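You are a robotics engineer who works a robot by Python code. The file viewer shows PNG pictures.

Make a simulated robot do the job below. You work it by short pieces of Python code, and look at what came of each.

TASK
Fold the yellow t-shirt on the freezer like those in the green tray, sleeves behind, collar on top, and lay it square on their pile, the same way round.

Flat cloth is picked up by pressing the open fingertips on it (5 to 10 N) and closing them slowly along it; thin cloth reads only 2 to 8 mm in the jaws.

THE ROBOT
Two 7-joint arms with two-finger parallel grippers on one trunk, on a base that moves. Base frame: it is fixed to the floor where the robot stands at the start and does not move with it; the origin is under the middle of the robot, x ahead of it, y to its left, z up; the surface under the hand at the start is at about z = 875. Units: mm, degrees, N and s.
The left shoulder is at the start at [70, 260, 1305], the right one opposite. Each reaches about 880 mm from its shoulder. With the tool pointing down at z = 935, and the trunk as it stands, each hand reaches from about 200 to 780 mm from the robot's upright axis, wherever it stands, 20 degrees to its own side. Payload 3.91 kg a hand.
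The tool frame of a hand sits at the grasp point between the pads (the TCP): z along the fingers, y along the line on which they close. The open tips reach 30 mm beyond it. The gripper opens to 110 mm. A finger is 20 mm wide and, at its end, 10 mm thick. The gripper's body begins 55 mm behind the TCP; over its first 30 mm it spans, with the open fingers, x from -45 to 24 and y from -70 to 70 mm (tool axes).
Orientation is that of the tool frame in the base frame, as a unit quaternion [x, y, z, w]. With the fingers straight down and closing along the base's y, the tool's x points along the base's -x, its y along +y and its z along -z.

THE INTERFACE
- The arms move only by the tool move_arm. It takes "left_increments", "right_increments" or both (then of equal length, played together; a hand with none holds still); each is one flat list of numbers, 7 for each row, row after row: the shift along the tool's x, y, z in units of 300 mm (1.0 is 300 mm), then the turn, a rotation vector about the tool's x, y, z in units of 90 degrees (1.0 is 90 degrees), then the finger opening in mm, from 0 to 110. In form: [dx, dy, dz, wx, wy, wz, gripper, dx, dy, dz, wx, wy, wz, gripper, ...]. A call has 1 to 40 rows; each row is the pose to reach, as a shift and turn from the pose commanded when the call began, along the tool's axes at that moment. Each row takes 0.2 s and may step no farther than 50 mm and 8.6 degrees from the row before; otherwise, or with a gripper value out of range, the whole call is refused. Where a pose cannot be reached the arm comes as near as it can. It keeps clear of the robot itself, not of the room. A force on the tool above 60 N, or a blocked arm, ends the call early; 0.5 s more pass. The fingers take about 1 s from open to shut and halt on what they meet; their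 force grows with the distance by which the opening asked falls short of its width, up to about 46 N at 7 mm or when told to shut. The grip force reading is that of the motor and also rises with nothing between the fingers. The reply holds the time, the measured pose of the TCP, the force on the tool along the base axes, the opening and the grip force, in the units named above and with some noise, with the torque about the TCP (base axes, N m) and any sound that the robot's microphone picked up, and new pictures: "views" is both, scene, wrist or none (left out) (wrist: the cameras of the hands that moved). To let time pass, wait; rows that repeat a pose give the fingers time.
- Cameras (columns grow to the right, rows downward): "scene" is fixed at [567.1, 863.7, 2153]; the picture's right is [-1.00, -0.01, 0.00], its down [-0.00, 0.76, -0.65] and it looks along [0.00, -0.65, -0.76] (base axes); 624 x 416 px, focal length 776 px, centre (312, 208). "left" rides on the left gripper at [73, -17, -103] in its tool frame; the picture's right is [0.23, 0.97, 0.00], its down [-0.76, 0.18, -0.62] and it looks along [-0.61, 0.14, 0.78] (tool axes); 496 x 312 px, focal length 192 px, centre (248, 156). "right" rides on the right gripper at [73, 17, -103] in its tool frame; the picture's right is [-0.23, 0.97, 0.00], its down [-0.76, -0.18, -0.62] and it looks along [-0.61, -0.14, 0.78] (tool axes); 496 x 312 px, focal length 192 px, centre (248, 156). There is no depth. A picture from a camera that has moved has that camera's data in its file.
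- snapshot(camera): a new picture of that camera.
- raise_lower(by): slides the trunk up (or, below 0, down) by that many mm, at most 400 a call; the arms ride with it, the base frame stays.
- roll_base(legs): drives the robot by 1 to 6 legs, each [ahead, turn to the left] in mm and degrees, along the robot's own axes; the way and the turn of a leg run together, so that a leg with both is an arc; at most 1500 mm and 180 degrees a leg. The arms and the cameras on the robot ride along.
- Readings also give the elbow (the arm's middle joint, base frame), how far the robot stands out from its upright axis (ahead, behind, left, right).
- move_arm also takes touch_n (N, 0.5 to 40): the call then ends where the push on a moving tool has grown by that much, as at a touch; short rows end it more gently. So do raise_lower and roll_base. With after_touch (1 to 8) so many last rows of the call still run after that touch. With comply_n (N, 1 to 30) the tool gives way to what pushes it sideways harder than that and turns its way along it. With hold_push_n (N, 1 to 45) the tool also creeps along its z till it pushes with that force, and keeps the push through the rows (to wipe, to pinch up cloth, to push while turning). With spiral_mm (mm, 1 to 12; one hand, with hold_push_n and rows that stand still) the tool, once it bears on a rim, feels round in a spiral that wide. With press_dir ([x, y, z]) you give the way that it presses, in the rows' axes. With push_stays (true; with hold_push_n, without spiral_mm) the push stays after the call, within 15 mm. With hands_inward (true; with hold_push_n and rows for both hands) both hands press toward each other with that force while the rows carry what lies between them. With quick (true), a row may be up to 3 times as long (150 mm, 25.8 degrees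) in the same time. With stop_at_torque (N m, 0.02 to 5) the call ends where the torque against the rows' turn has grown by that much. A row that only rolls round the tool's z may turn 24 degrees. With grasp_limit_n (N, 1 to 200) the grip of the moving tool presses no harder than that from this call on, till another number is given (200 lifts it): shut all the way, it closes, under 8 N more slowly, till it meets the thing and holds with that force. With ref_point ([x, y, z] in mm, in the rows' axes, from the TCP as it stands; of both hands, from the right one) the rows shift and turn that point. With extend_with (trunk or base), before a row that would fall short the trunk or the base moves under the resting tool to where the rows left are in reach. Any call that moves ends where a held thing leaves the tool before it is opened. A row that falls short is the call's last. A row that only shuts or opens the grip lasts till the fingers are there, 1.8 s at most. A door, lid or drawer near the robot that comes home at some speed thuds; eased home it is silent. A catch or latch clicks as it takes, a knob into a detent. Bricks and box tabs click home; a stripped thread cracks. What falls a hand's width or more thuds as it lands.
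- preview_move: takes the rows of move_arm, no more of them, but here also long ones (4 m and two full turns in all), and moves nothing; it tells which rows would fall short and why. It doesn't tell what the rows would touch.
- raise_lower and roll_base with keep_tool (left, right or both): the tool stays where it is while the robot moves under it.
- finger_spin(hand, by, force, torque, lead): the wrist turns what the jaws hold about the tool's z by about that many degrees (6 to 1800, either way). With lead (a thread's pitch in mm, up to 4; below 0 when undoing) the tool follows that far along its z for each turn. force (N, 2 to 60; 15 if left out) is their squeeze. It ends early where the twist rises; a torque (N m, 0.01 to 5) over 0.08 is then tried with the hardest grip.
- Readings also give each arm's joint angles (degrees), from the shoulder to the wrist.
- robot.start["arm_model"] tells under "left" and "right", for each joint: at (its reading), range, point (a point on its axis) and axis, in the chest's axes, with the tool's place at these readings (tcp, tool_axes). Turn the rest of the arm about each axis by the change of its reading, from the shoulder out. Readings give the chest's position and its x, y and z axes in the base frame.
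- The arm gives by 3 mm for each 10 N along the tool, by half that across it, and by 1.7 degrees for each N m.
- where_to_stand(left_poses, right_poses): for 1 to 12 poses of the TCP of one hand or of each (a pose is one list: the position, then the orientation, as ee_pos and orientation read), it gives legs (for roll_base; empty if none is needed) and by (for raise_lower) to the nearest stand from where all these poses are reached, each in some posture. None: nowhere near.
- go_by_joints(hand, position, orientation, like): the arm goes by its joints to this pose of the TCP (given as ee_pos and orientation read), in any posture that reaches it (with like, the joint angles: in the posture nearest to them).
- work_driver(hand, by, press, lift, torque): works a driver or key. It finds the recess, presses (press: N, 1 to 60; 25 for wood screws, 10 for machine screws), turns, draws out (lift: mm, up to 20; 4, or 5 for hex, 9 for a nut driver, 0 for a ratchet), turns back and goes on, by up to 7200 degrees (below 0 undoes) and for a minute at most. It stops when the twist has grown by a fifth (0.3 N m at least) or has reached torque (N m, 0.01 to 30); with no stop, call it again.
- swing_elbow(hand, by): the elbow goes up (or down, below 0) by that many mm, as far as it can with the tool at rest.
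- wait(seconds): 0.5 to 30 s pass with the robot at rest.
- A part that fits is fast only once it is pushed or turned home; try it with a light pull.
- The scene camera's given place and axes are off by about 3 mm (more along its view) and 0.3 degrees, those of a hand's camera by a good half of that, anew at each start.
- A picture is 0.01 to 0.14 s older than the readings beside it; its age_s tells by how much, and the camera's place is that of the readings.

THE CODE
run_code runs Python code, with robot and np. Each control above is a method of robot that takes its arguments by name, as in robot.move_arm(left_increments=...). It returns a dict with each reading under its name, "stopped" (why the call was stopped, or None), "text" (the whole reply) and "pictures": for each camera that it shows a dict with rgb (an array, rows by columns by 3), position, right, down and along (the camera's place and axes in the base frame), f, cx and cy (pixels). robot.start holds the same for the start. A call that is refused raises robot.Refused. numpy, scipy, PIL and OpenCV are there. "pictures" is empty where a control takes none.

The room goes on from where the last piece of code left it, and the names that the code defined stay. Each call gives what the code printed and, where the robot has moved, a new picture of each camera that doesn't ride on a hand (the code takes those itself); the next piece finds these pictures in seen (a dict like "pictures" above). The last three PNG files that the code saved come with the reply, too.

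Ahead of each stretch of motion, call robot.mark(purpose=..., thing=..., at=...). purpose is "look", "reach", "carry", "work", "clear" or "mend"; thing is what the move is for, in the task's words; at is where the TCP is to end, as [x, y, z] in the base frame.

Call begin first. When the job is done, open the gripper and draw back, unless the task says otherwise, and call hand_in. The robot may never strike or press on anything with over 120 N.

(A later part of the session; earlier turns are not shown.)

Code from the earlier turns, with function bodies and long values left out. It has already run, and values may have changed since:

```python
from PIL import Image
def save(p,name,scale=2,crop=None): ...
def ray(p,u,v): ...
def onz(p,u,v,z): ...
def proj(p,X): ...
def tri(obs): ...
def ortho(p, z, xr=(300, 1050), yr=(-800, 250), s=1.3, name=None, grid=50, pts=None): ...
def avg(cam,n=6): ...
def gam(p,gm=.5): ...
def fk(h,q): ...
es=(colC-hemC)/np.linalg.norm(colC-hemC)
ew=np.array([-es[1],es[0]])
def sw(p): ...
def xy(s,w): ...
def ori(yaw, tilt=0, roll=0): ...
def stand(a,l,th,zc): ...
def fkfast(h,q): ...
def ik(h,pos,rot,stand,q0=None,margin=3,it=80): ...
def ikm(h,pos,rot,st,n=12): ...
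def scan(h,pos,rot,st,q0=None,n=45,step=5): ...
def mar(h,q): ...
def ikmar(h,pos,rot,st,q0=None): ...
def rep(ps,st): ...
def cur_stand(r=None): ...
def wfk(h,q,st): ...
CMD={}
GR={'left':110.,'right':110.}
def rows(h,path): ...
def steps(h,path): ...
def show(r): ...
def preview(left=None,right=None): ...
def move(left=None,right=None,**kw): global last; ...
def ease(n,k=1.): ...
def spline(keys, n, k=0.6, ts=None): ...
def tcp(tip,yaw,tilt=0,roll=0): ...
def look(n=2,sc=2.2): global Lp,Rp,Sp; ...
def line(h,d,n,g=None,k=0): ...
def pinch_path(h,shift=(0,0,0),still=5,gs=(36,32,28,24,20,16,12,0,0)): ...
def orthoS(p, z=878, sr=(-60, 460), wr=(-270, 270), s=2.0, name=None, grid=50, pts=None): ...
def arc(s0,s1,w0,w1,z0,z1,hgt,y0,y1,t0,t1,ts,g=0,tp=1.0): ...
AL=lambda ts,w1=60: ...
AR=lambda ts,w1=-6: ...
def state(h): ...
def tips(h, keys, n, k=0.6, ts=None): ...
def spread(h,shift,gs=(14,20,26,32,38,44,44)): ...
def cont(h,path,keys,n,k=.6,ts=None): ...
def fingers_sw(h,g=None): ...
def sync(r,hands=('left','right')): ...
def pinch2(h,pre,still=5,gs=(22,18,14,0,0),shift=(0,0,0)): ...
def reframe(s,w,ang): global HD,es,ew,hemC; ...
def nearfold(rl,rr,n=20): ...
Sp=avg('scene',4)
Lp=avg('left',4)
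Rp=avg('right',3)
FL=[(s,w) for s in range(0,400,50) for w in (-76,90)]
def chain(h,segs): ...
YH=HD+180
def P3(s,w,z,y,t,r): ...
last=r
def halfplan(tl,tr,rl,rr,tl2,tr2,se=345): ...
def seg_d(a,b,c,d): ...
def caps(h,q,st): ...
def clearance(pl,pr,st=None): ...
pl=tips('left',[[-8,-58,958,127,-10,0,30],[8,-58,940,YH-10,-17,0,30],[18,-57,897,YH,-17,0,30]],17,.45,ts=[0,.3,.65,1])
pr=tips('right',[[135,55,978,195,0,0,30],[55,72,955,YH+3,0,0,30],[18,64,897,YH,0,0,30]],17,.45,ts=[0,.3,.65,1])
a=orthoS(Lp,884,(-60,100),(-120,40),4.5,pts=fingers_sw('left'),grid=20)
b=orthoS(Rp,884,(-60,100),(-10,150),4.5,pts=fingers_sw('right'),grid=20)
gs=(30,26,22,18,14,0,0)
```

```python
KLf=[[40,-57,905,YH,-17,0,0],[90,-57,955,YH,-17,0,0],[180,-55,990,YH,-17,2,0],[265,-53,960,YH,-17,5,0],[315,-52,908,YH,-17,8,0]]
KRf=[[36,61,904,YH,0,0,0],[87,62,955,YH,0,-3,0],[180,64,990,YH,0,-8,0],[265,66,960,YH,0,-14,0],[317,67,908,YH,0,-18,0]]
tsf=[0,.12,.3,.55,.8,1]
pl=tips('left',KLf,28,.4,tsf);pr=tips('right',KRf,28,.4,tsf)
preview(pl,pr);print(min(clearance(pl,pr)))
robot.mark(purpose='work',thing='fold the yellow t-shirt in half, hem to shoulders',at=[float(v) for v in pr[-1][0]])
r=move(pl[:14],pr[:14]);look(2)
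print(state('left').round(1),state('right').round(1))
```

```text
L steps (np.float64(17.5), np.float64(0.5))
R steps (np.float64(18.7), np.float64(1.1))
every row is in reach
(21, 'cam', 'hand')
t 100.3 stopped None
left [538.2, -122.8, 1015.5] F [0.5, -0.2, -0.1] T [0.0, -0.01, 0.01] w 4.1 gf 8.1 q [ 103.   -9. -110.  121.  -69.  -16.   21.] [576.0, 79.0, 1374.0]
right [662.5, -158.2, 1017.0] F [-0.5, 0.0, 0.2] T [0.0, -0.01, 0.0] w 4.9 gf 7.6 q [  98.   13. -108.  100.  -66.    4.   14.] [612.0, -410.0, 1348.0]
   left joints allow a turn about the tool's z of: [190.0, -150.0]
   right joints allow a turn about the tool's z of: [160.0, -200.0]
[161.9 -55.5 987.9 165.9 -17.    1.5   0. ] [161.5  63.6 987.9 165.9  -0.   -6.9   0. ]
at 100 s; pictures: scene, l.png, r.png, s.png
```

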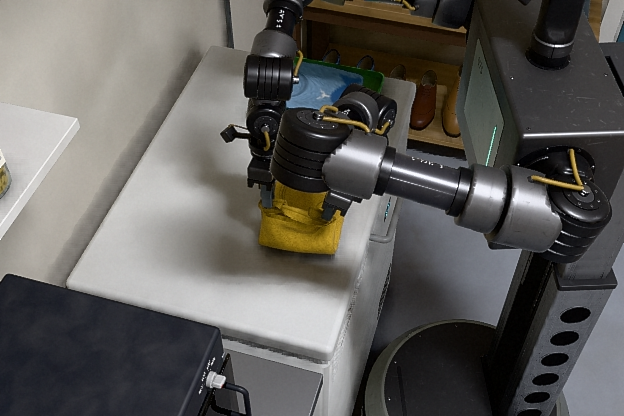

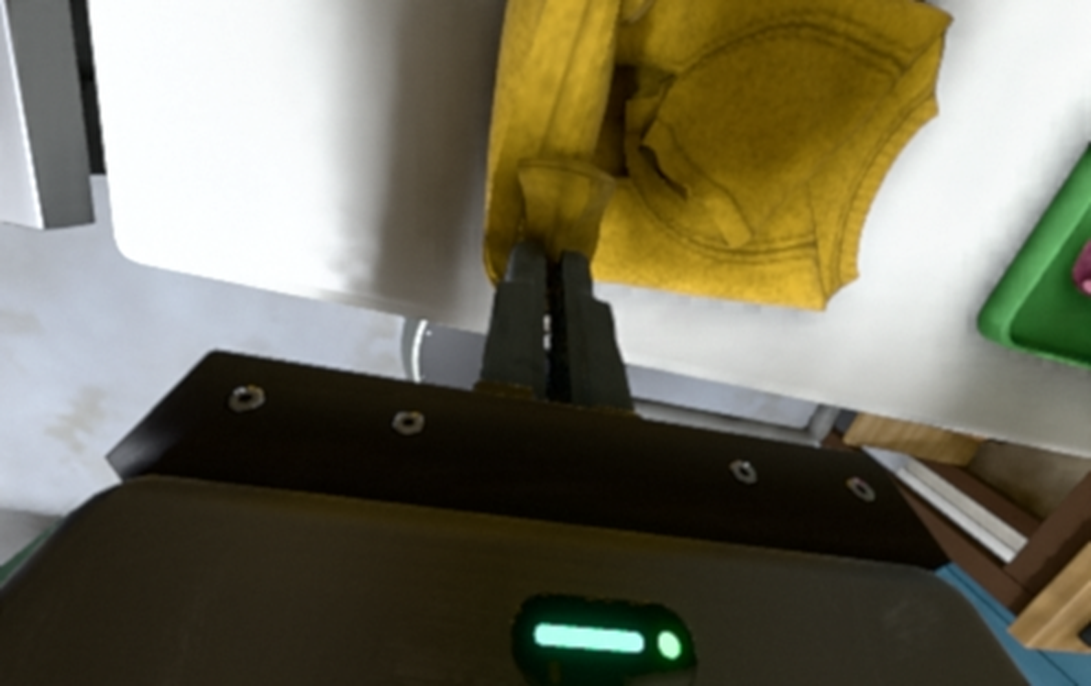

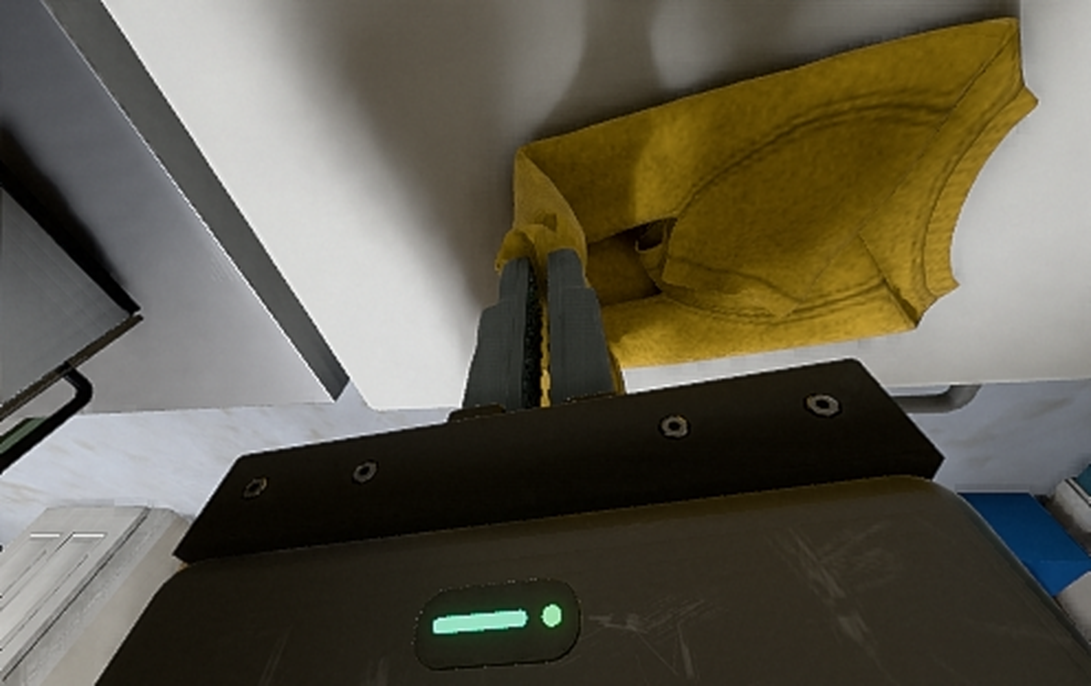

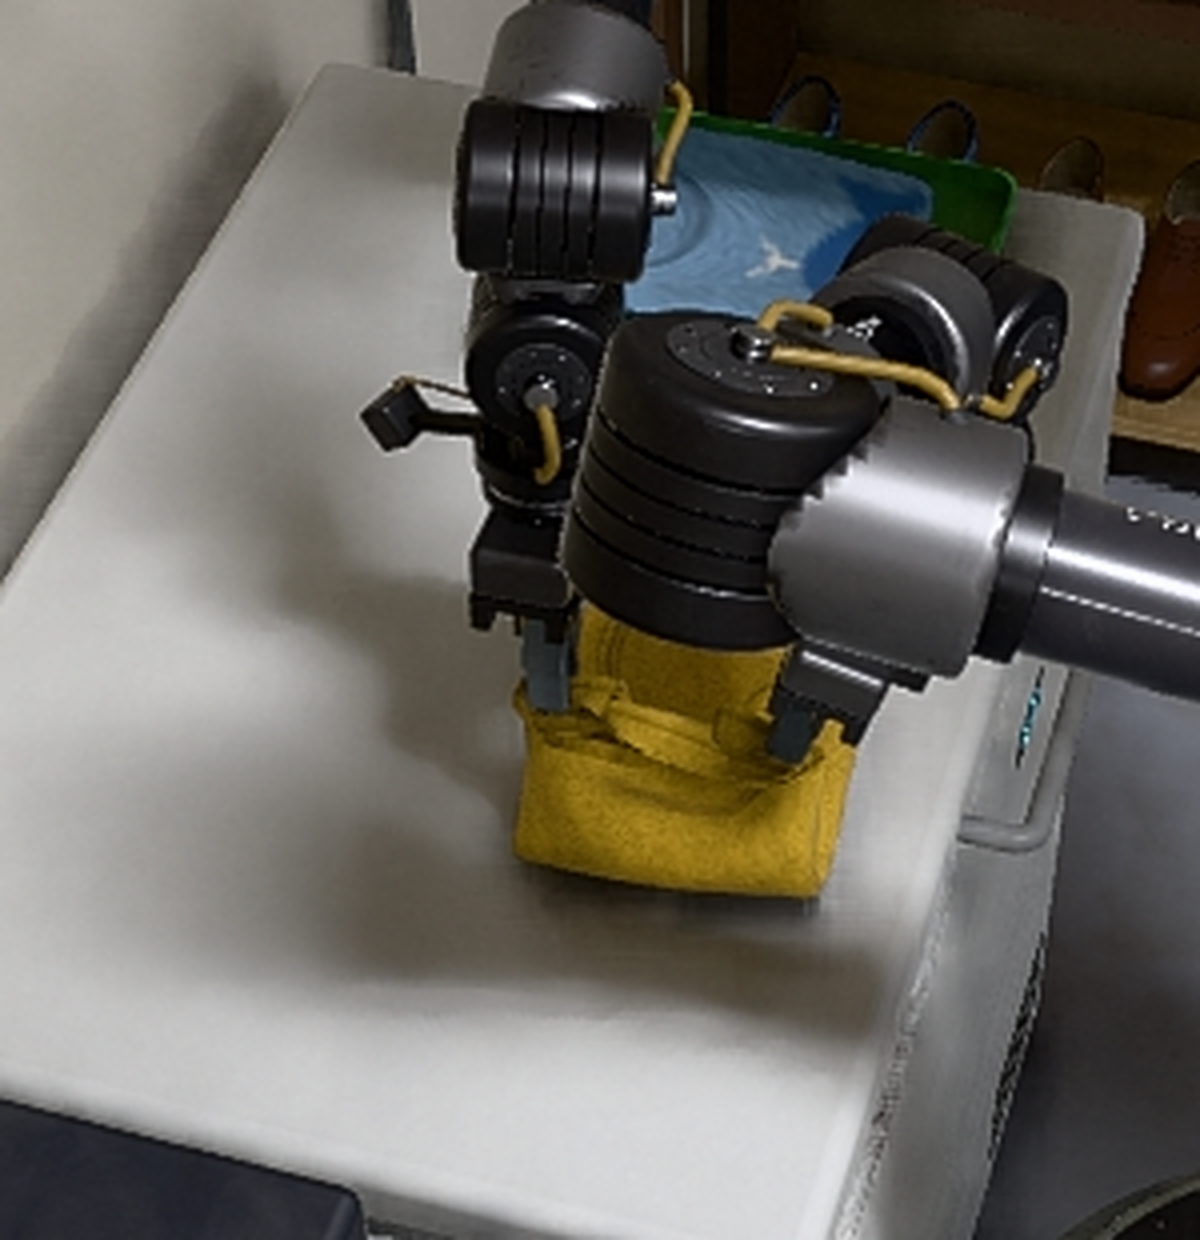

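```python
a=orthoS(Lp,880,wr=(-130,130),pts=FL,s=2);b=orthoS(Rp,880,wr=(-130,130),pts=FL,s=2)
Image.fromarray(np.vstack([a,b])).save('o1.png')
r=move(pl[14:],pr[14:])
Sp=avg('scene',3);Lp=avg('left',3);Rp=avg('right',3)
a=orthoS(Lp,886,wr=(-130,130),pts=FL,s=2);b=orthoS(Rp,886,wr=(-130,130),pts=FL,s=2);c=orthoS(Sp,886,wr=(-130,130),pts=FL,s=2)
Image.fromarray(np.vstack([a,b,c])).save('s.png')
def both(name='lr.png',sc=1.8):
    im=Image.fromarray(np.hstack([Lp['rgb'][:230],Rp['rgb'][:230]]).astype(np.uint8));im.resize((int(im.width*sc),int(im.height*sc)),Image.LANCZOS).save(name)
both()
```

```text
t 103.9 stopped None
left [505.0, -268.6, 935.7] F [0.9, 0.0, 0.3] T [-0.02, 0.05, -0.01] w 4.1 gf 8.3 q [  80.  -24. -105.   94.  -74.  -28.   11.] [547.0, -15.0, 1240.0]
right [626.1, -315.7, 935.9] F [-0.9, 0.1, -0.3] T [0.02, -0.05, -0.02] w 4.9 gf 7.2 q [  87.   44. -112.  115.  -51.  -10.   -8.] [541.0, -600.0, 1279.0]
   left joints allow a turn about the tool's z of: [180.0, -160.0]
   right joints allow a turn about the tool's z of: [180.0, -170.0]
at 104 s; pictures: scene, o1.png, s.png, lr.png
```

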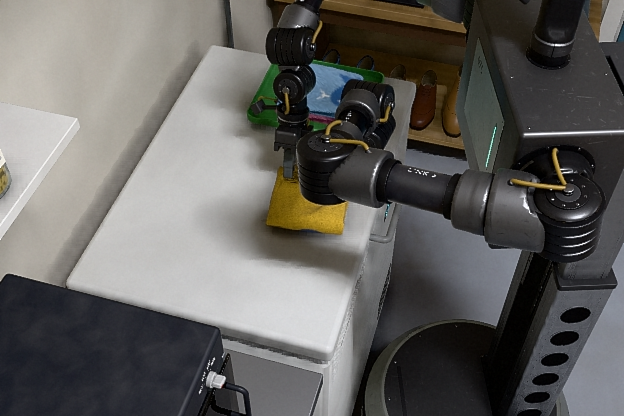

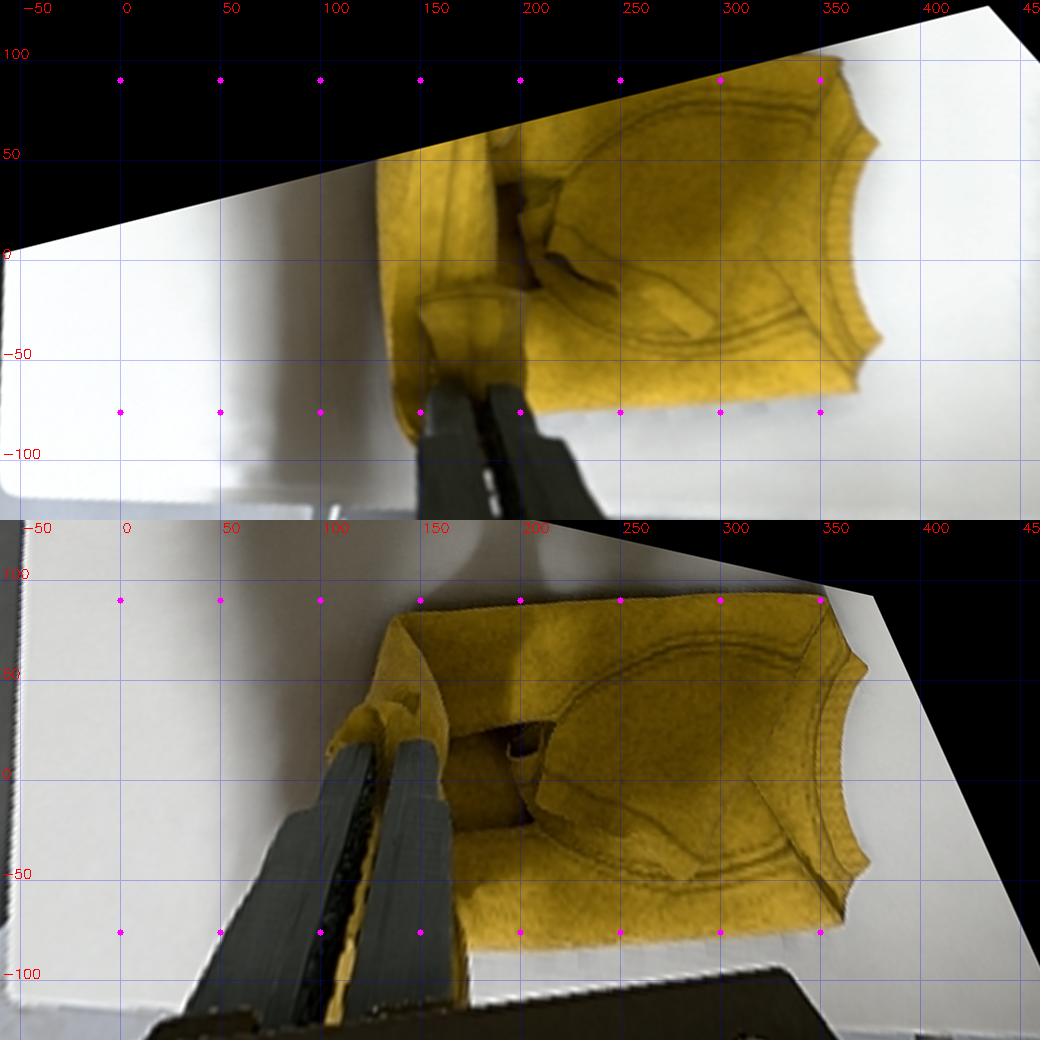

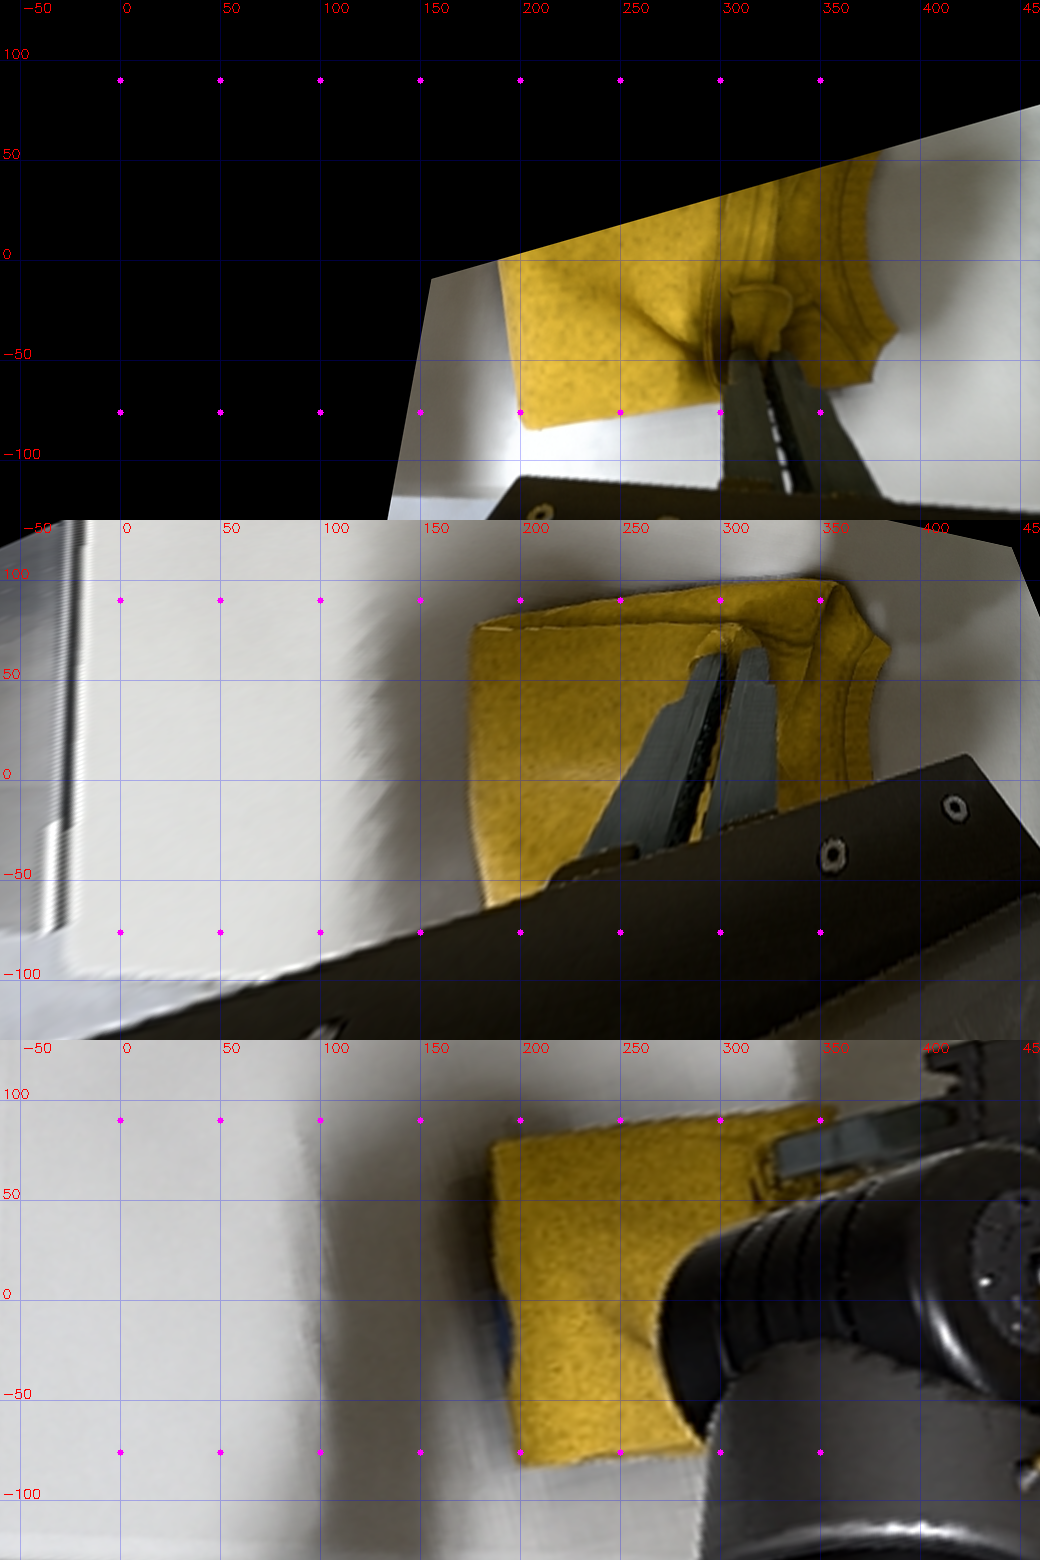

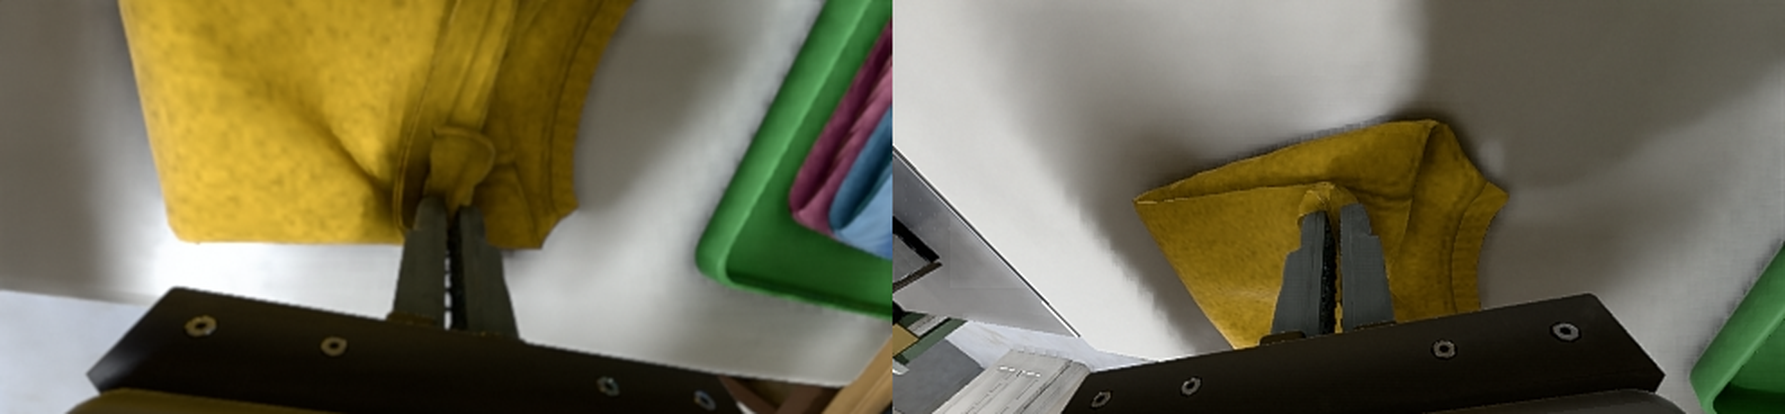

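```python
save(gam(Sp,.8),'s.png',10,(255,155,365,250))
save(Lp,'l.png',5,(50,0,350,160));save(Rp,'r.png',5,(110,50,370,210))
```

```text
at 104 s; pictures: s.png, l.png, r.png
```

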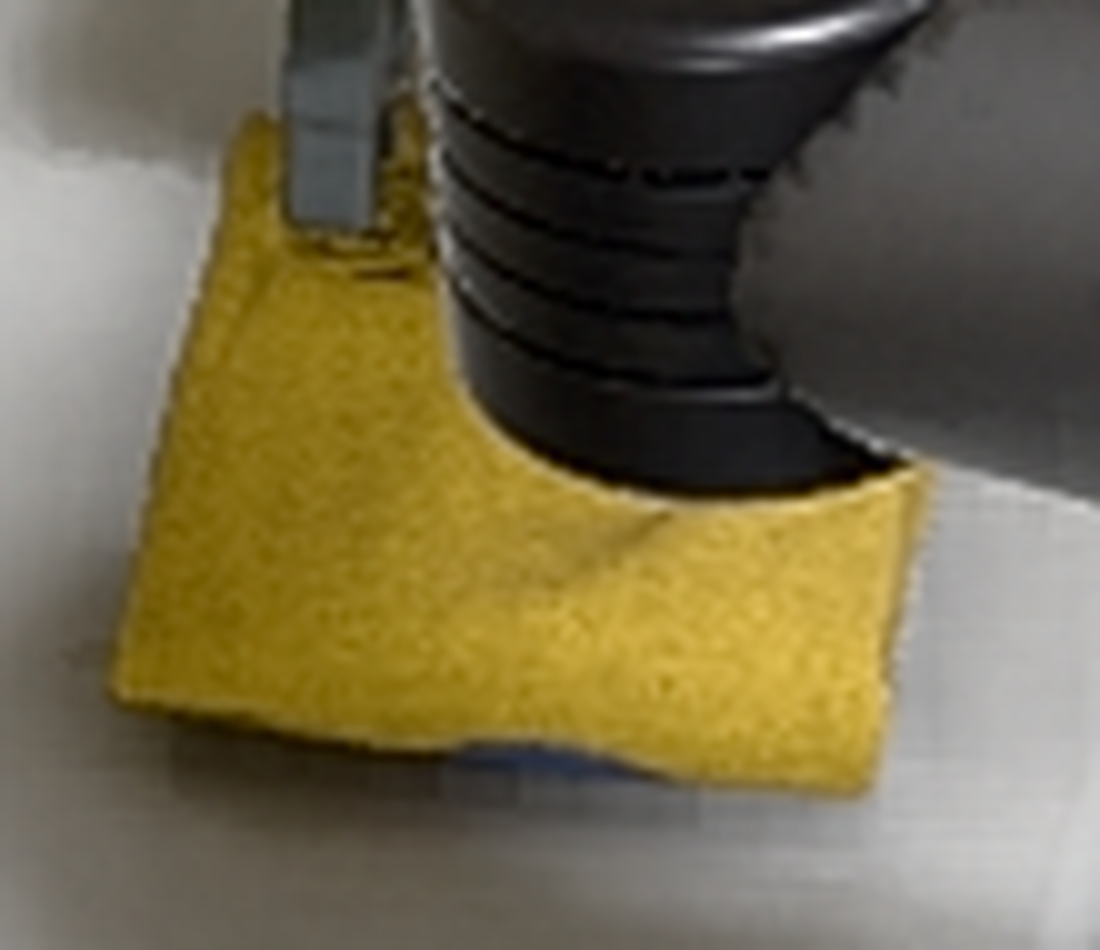

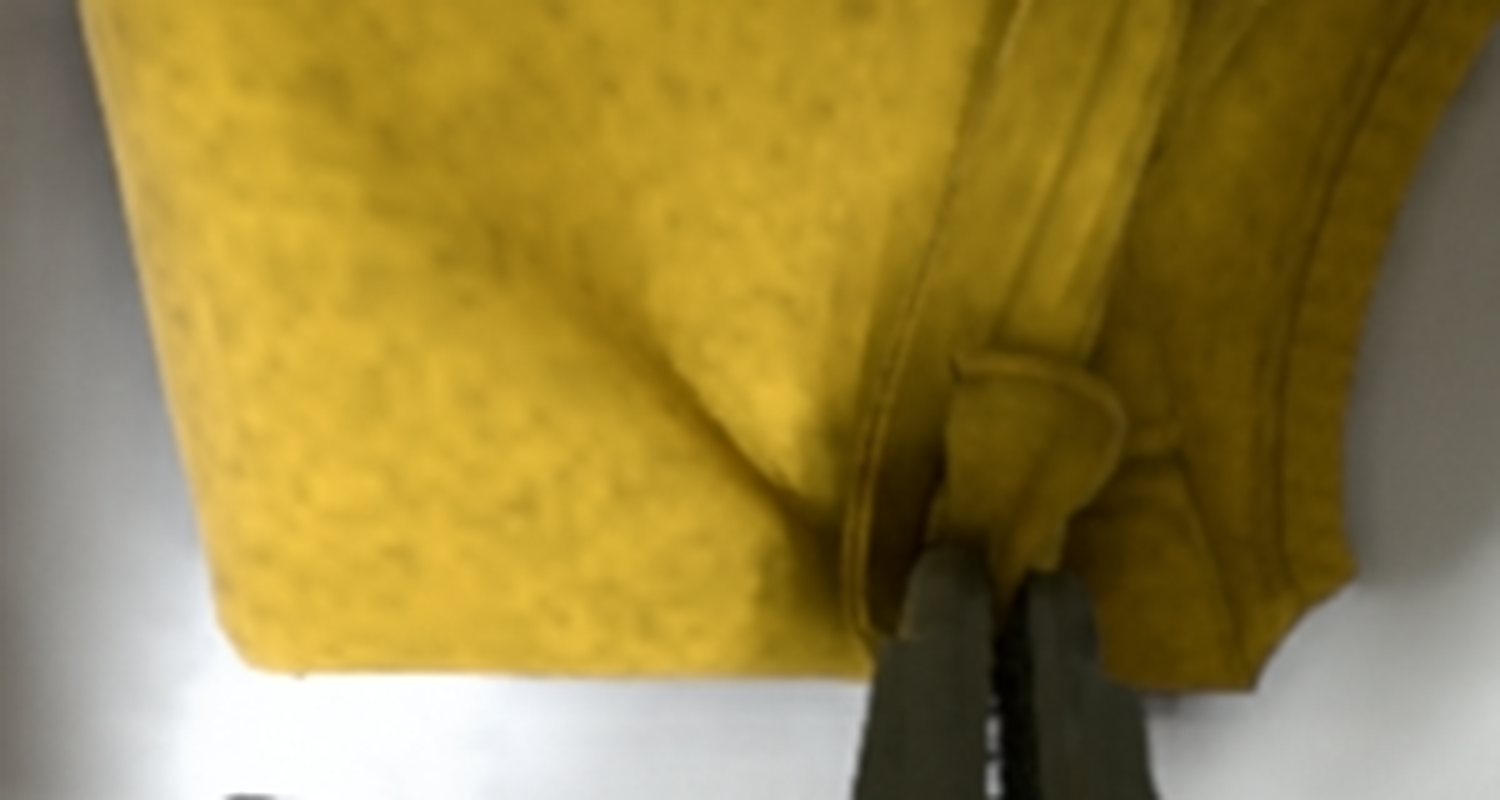

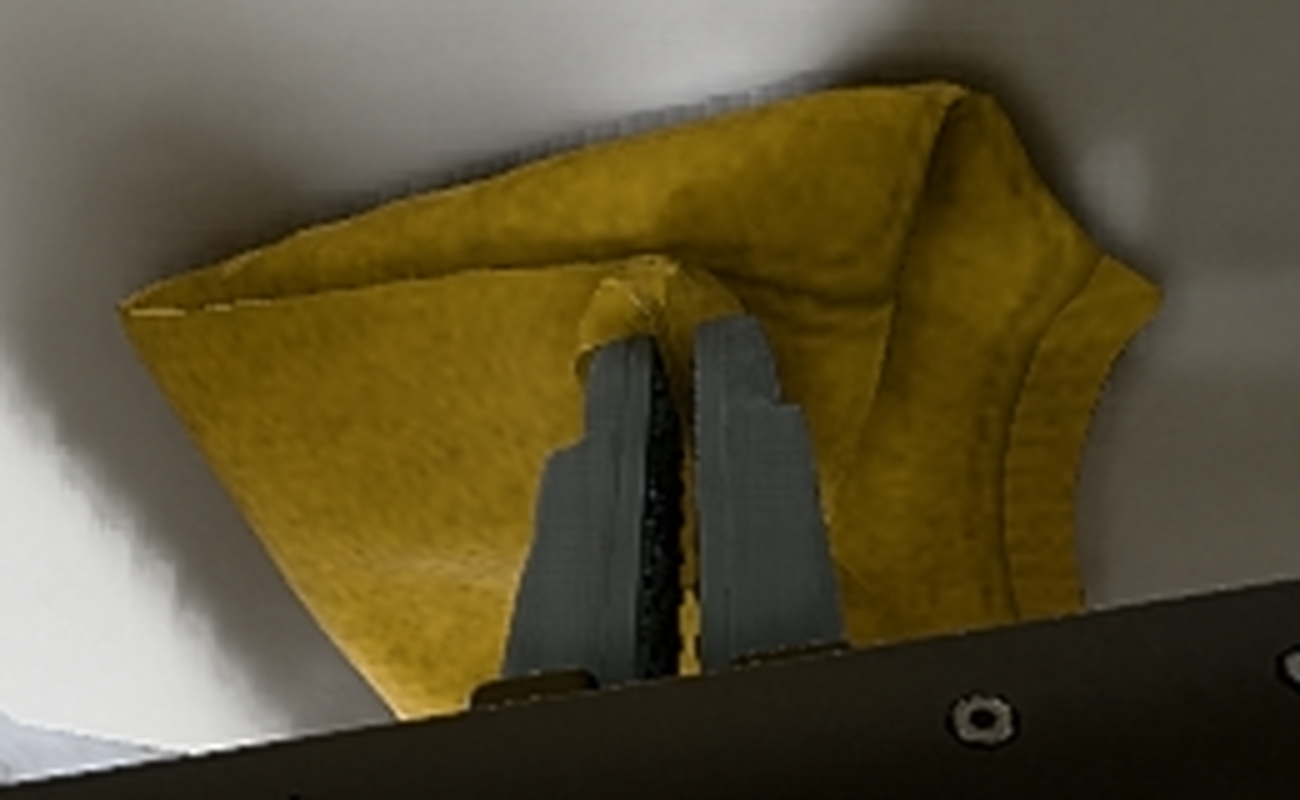

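```python
def tsw(obs):
    X,e=tri(obs);return sw(X),X[2],e
print('fold far',tsw([(Sp,255+11.2,155+69.5),(Rp,110+120/5,50+308/5)]))
print('fold near',tsw([(Sp,255+87,155+79),(Lp,50+235/5,655/5)]))
print('collar far',sw(onz(Rp,110+1163/5,50+293/5,879)),'shoulder far',sw(onz(Rp,110+975/5,50+90/5,884)))
print('collar near',sw(onz(Lp,50+1357/5,575/5,879)),'shoulder near',sw(onz(Lp,50+1255/5,690/5,882)))
print(state('left').round(1),state('right').round(1))
```

```text
fold far (array([183.5,  77.9]), np.float64(889.5), [array([-0.5,  0.1]), array([0.7, 0.8])])
fold near (array([201.4, -83.1]), np.float64(885.9), [array([-0. ,  0.1]), array([0.1, 0.1])])
collar far [386.2  62. ] shoulder far [360.   97.5]
collar near [393.9 -35.6] shoulder near [378.5 -61.6]
[315.  -52.  908.  165.9 -17.    8.    0. ] [317.   67.  908.  165.9  -0.  -18.    0. ]
at 104 s; pictures: none, as the robot has not moved
```

```python
pl=tips('left',[[323,-47,905,YH+4,-17,14,0],[327,-47,910,YH+4,-17,14,40]],8,0,ts=[0,.5,1])
pr=tips('right',[[322,73,905,YH+4,0,-18,0],[326,73,910,YH+4,0,-14,40]],8,0,ts=[0,.5,1])
gs=(0,0,0,0,14,22,31,40)
pl=[(p,ro,g) for (p,ro,_),g in zip(pl,gs)];pr=[(p,ro,g) for (p,ro,_),g in zip(pr,gs)]
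preview(pl,pr);print(min(clearance(pl,pr)))
robot.mark(purpose='clear',thing='hem of the yellow t-shirt',at=[float(v) for v in pr[-1][0]])
r=move(pl,pr)
Sp=avg('scene',3);Lp=avg('left',3);Rp=avg('right',3)
save(gam(Sp,.8),'s.png',8,(255,155,365,250))
save(Lp,'l.png',4,(50,0,350,180));save(Rp,'r.png',4.5,(110,50,370,210))
```

```text
L steps (np.float64(2.8), np.float64(2.6))
R steps (np.float64(3.1), np.float64(1.5))
every row is in reach
(35, 'cam', 'body')
t 106.9 stopped None
left [507.6, -278.9, 936.8] F [0.2, -0.5, -0.5] T [0.03, -0.01, 0.0] w 40.0 gf 0.1 q [  79.  -21. -104.   96.  -71.  -31.   13.] [552.0, -1.0, 1230.0]
right [632.1, -322.7, 938.7] F [-0.1, 0.4, 0.2] T [-0.05, -0.03, -0.01] w 40.0 gf 0.2 q [  91.   42. -115.  113.  -53.   -7.   -9.] [550.0, -588.0, 1293.0]
   left joints allow a turn about the tool's z of: [180.0, -160.0]
   right joints allow a turn about the tool's z of: [180.0, -170.0]
at 110 s; pictures: scene, s.png, l.png, r.png
```

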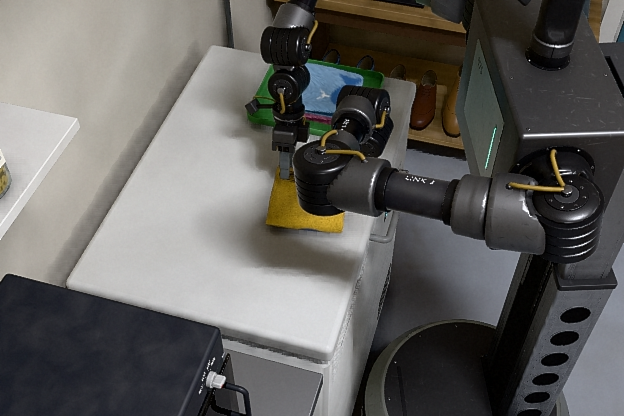

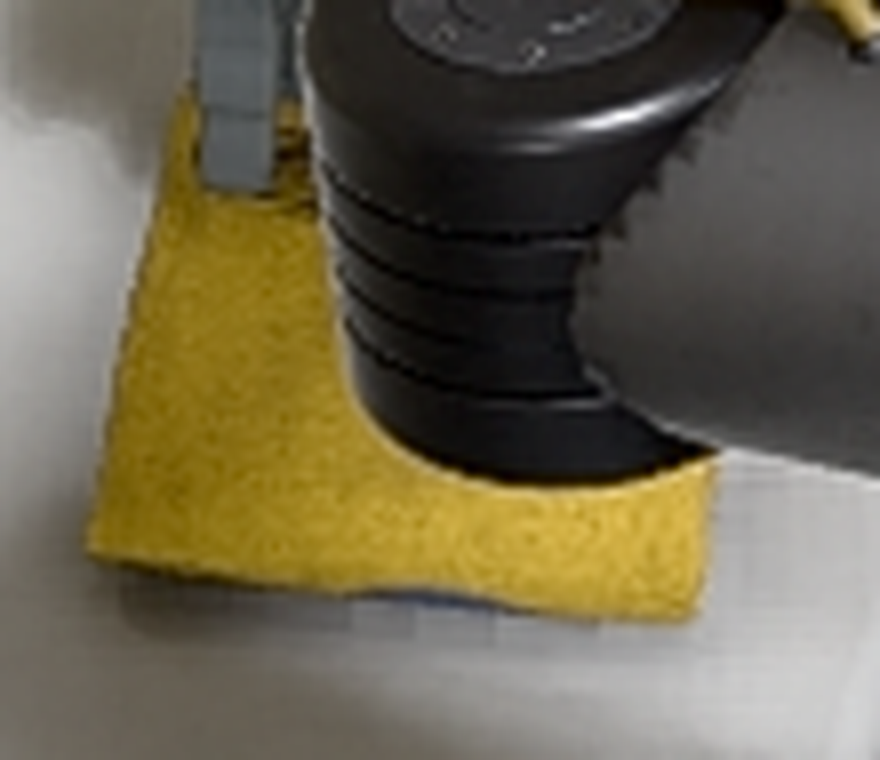

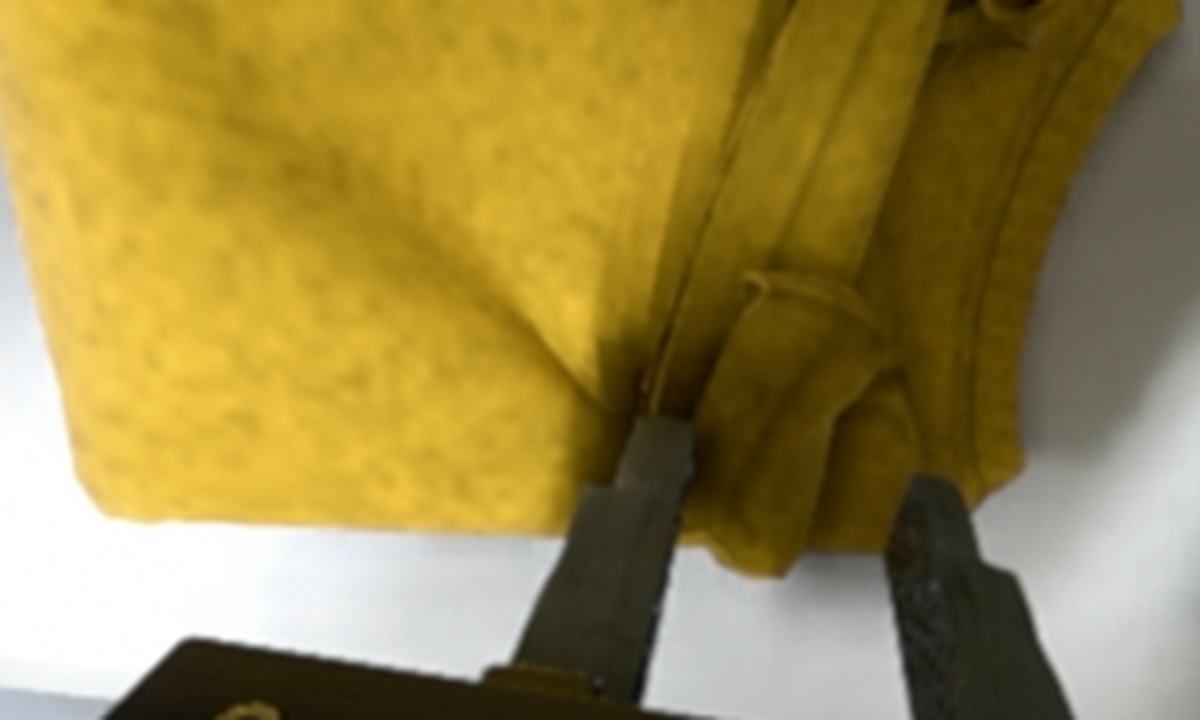

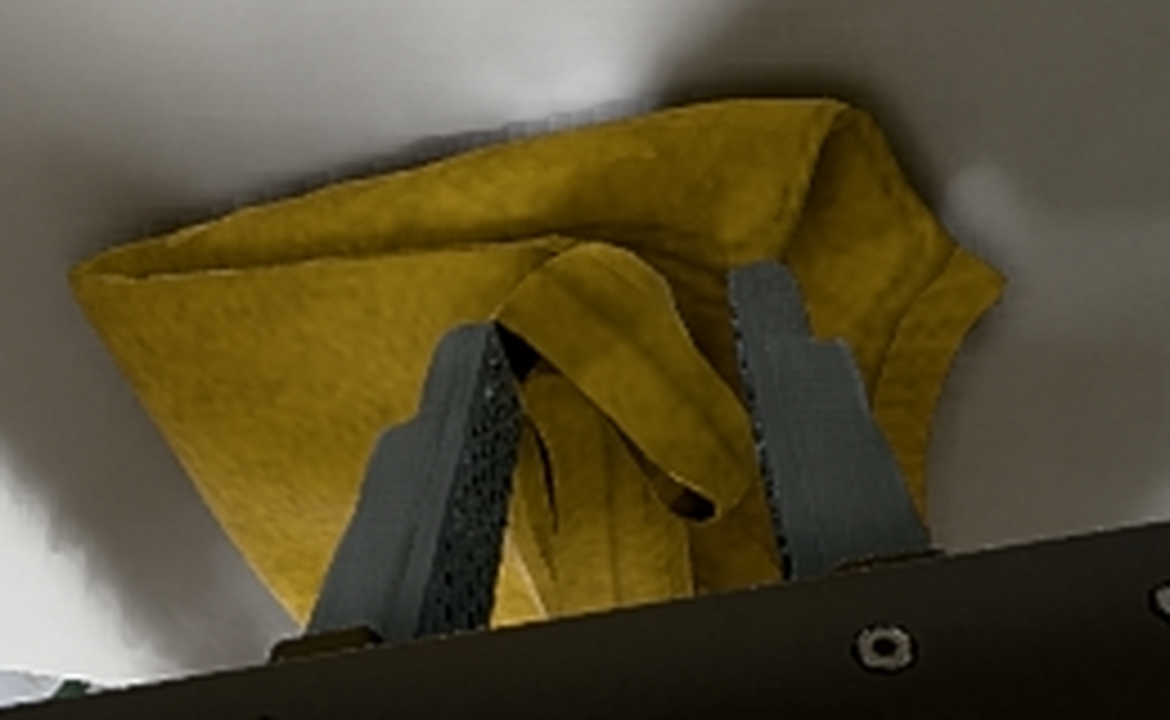

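```python
print('far flap corner',tsw([(Rp,110+700/4.5,50+510/4.5),(Lp,50+1020/4,8/4)]))
print('collar far',tsw([(Rp,110+1007/4.5,50+283/4.5),(Lp,50+1178/4,28/4)]))
print('fold far',tsw([(Sp,255+88/8,155+550/8),(Rp,110+70/4.5,50+275/4.5)]))
print('fold near',tsw([(Sp,255+697/8,155+615/8),(Lp,50+95/4,505/4)]))
for z in (895,900,905,910,915):
    print(z,'R edge',sw(onz(Rp,110+548/4.5,50+615/4.5,z)),sw(onz(Rp,110+495/4.5,50+320/4.5,z)),'R bend',sw(onz(Rp,110+692/4.5,50+590/4.5,z)),'L edge',sw(onz(Lp,50+795/4,0,z)),sw(onz(Lp,50+650/4,400/4,z)),'L bend',sw(onz(Lp,50+942/4,20/4,z)))
a=orthoS(Lp,903,(150,420),(-110,130),2.8,grid=20);b=orthoS(Rp,903,(150,420),(-110,130),2.8,grid=20)
Image.fromarray(np.hstack([a,b])).save('s.png')
```

```text
far flap corner (array([336.5,  39.1]), np.float64(916.1), [array([0.6, 0.3]), array([-0.5, -0.8])])
collar far (array([390.6,  65.5]), np.float64(880.3), [array([1. , 0.6]), array([-0.7, -0.9])])
fold far (array([186.4,  78.9]), np.float64(888.4), [array([-0.3,  0.1]), array([0.5, 0.5])])
fold near (array([207.5, -81.8]), np.float64(885.0), [array([-0.1,  0.1]), array([0.2, 0.5])])
895 R edge [284.4 -21.8] [293.9  69.2] R bend [325.5  -7.5] L edge [306.6  33.2] [297.7 -37.2] L bend [333.3  40.6]
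900 R edge [287.4 -15.6] [296.6  72.1] R bend [327.1  -1.8] L edge [305.5  31.5] [296.9 -36.6] L bend [331.3  38.7]
905 R edge [290.4  -9.4] [299.3  75.1] R bend [328.6   3.9] L edge [304.4  29.8] [296.1 -36. ] L bend [329.3  36.8]
910 R edge [293.4  -3.2] [302.  78.] R bend [330.1   9.6] L edge [303.3  28.1] [295.3 -35.4] L bend [327.3  34.9]
915 R edge [296.4   3. ] [304.6  80.9] R bend [331.7  15.3] L edge [302.2  26.4] [294.4 -34.8] L bend [325.4  32.9]
at 110 s; pictures: s.png
```

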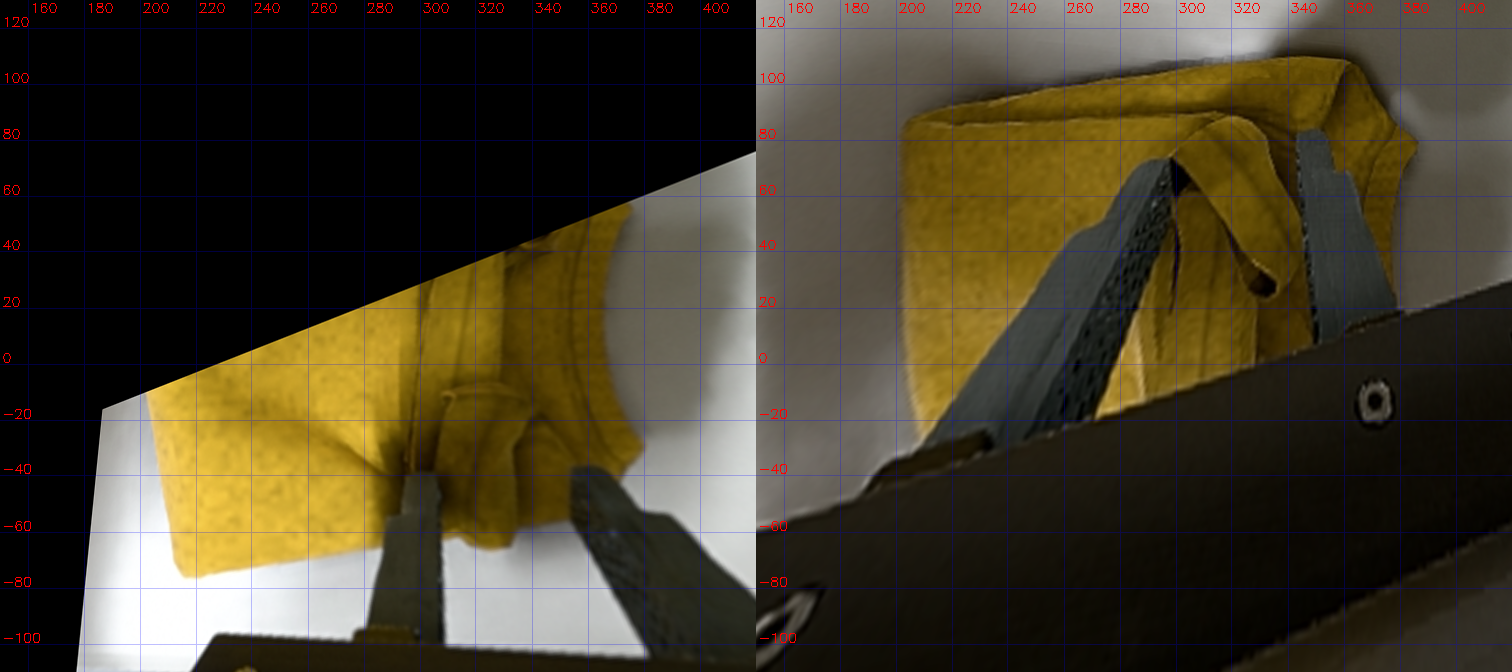

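```python
pl=tips('left',[[318,-45,928,YH+5,-17,13,34],[280,-43,926,YH+6,-17,12,16],[270,-43,903,YH+6,-17,11,14]],12,.4)
pr=tips('right',[[318,70,930,YH+5,0,-4,34],[280,66,928,YH+6,0,8,16],[270,64,903,YH+6,0,11,14]],12,.4)
preview(pl,pr);print(min(clearance(pl,pr)))
robot.mark(purpose='reach',thing='turned-back hem of the yellow t-shirt',at=[float(v) for v in pr[-1][0]])
r=move(pl,pr)
Lp=avg('left',2);Rp=avg('right',2);both()
```

```text
L steps (np.float64(13.7), np.float64(0.5))
R steps (np.float64(16.1), np.float64(4.4))
every row is in reach
(15, 'cam', 'hand')
t 113.1 stopped None
left [524.8, -225.9, 930.3] F [0.4, -0.4, 0.1] T [0.05, 0.07, 0.01] w 15.1 gf 0.2 q [  82.  -16. -109.  102.  -69.  -30.   16.] [567.0, 32.0, 1248.0]
right [637.9, -253.3, 932.1] F [-0.1, -0.2, 0.6] T [0.04, -0.01, 0.01] w 11.9 gf 0.0 q [  93.   12. -120.   99.  -71.    0.    7.] [615.0, -403.0, 1311.0]
   left joints allow a turn about the tool's z of: [190.0, -160.0]
   right joints allow a turn about the tool's z of: [160.0, -180.0]
at 113 s; pictures: scene, lr.png
```

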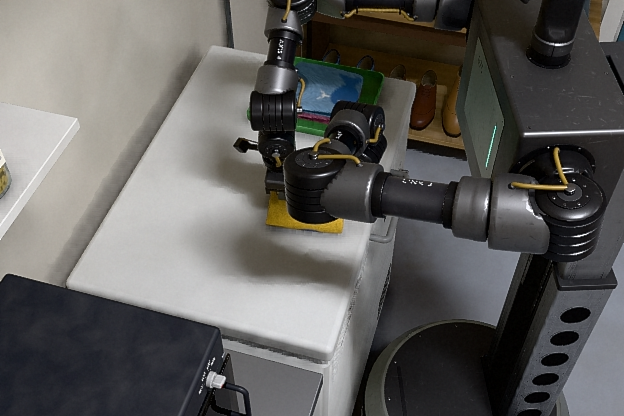

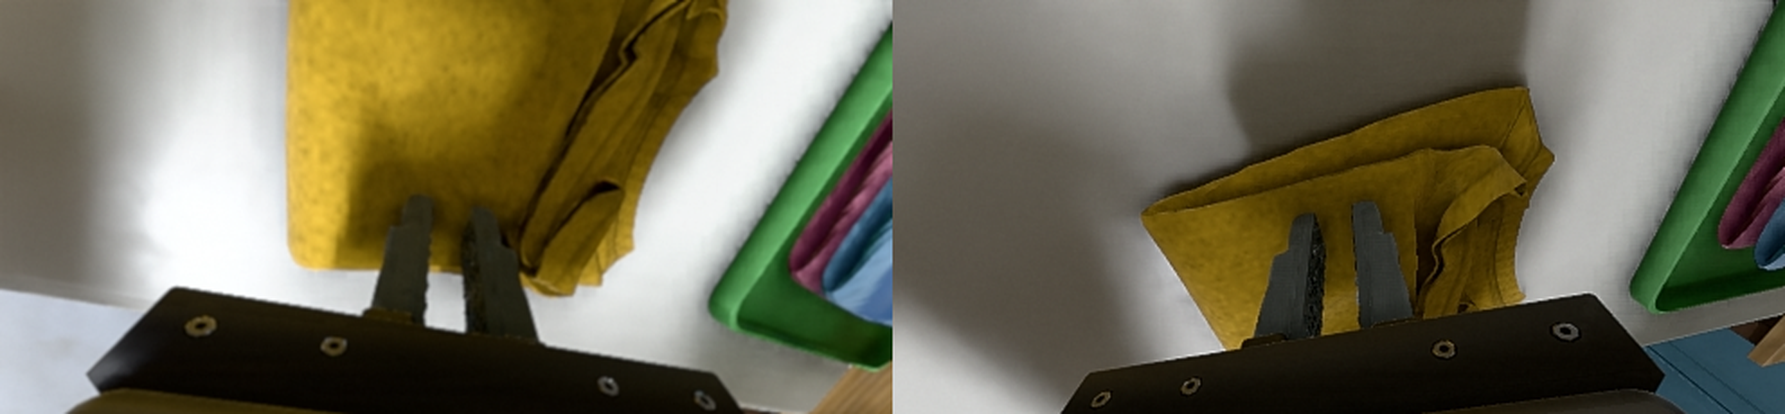

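```python
robot.mark(purpose='work',thing='smooth the hem of the yellow t-shirt',at=[float(v) for v in CMD['right'][0]+[*(38*es),-8]])
r=move(line('left',[0,0,-10],2)+line('left',[0,0,-10],1)*3,line('right',[0,0,-10],2)+line('right',[0,0,-10],1)*3,hold_push_n=3)
print(state('left').round(1),state('right').round(1))
def comb(h,g1,n=10):
    p,ro=CMD[h];g0=last[h+'_grip_width'];y=ro.as_matrix()[:,1]
    return [(p+y*(g1-g0)*t/2,ro,g0+(g1-g0)*t) for t in ease(n,0)]+[(p+y*(g1-g0)/2,ro,g1)]
pl=comb('left',92);pr=comb('right',92)
preview(pl,pr)
r=move(pl,pr)
Sp=avg('scene',2);Lp=avg('left',2);Rp=avg('right',2);both()
a=orthoS(Lp,893,(150,420),(-110,130),2.8,grid=20);b=orthoS(Rp,893,(150,420),(-110,130),2.8,grid=20)
Image.fromarray(np.hstack([a,b])).save('s.png')
```

```text
t 115.5 stopped None
left [525.1, -226.5, 917.9] F [0.5, 0.3, 2.0] T [0.04, 0.02, 0.0] w 11.9 gf 0.1 q [  81.  -16. -110.  100.  -68.  -31.   14.] [565.0, 31.0, 1238.0]
right [637.6, -253.3, 919.1] F [0.1, -0.2, 1.5] T [0.08, -0.01, 0.0] w 11.9 gf 0.1 q [  92.   11. -121.   98.  -71.   -1.    7.] [615.0, -401.0, 1300.0]
   left joints allow a turn about the tool's z of: [190.0, -160.0]
   right joints allow a turn about the tool's z of: [170.0, -180.0]
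[269.5 -42.2 889.2 172.1 -16.8  11.2  14. ] [269.2  64.7 889.7 172.2   0.3  11.2  14. ]
L steps (np.float64(4.0), 0)
R steps (np.float64(4.0), 0)
every row is in reach
t 118.6 stopped None
left [520.0, -265.8, 925.4] F [0.5, 0.3, 1.5] T [0.12, 0.03, -0.01] w 91.9 gf 0.6 q [  81.  -22. -108.   94.  -69.  -28.   14.] [552.0, -5.0, 1242.0]
right [632.5, -292.7, 926.5] F [0.3, 0.3, 1.3] T [0.08, 0.02, -0.01] w 92.2 gf 0.1 q [  93.   17. -121.  103.  -71.   -3.    6.] [611.0, -440.0, 1308.0]
   left joints allow a turn about the tool's z of: [190.0, -160.0]
   right joints allow a turn about the tool's z of: [170.0, -180.0]
at 119 s; pictures: scene, lr.png, s.png
```

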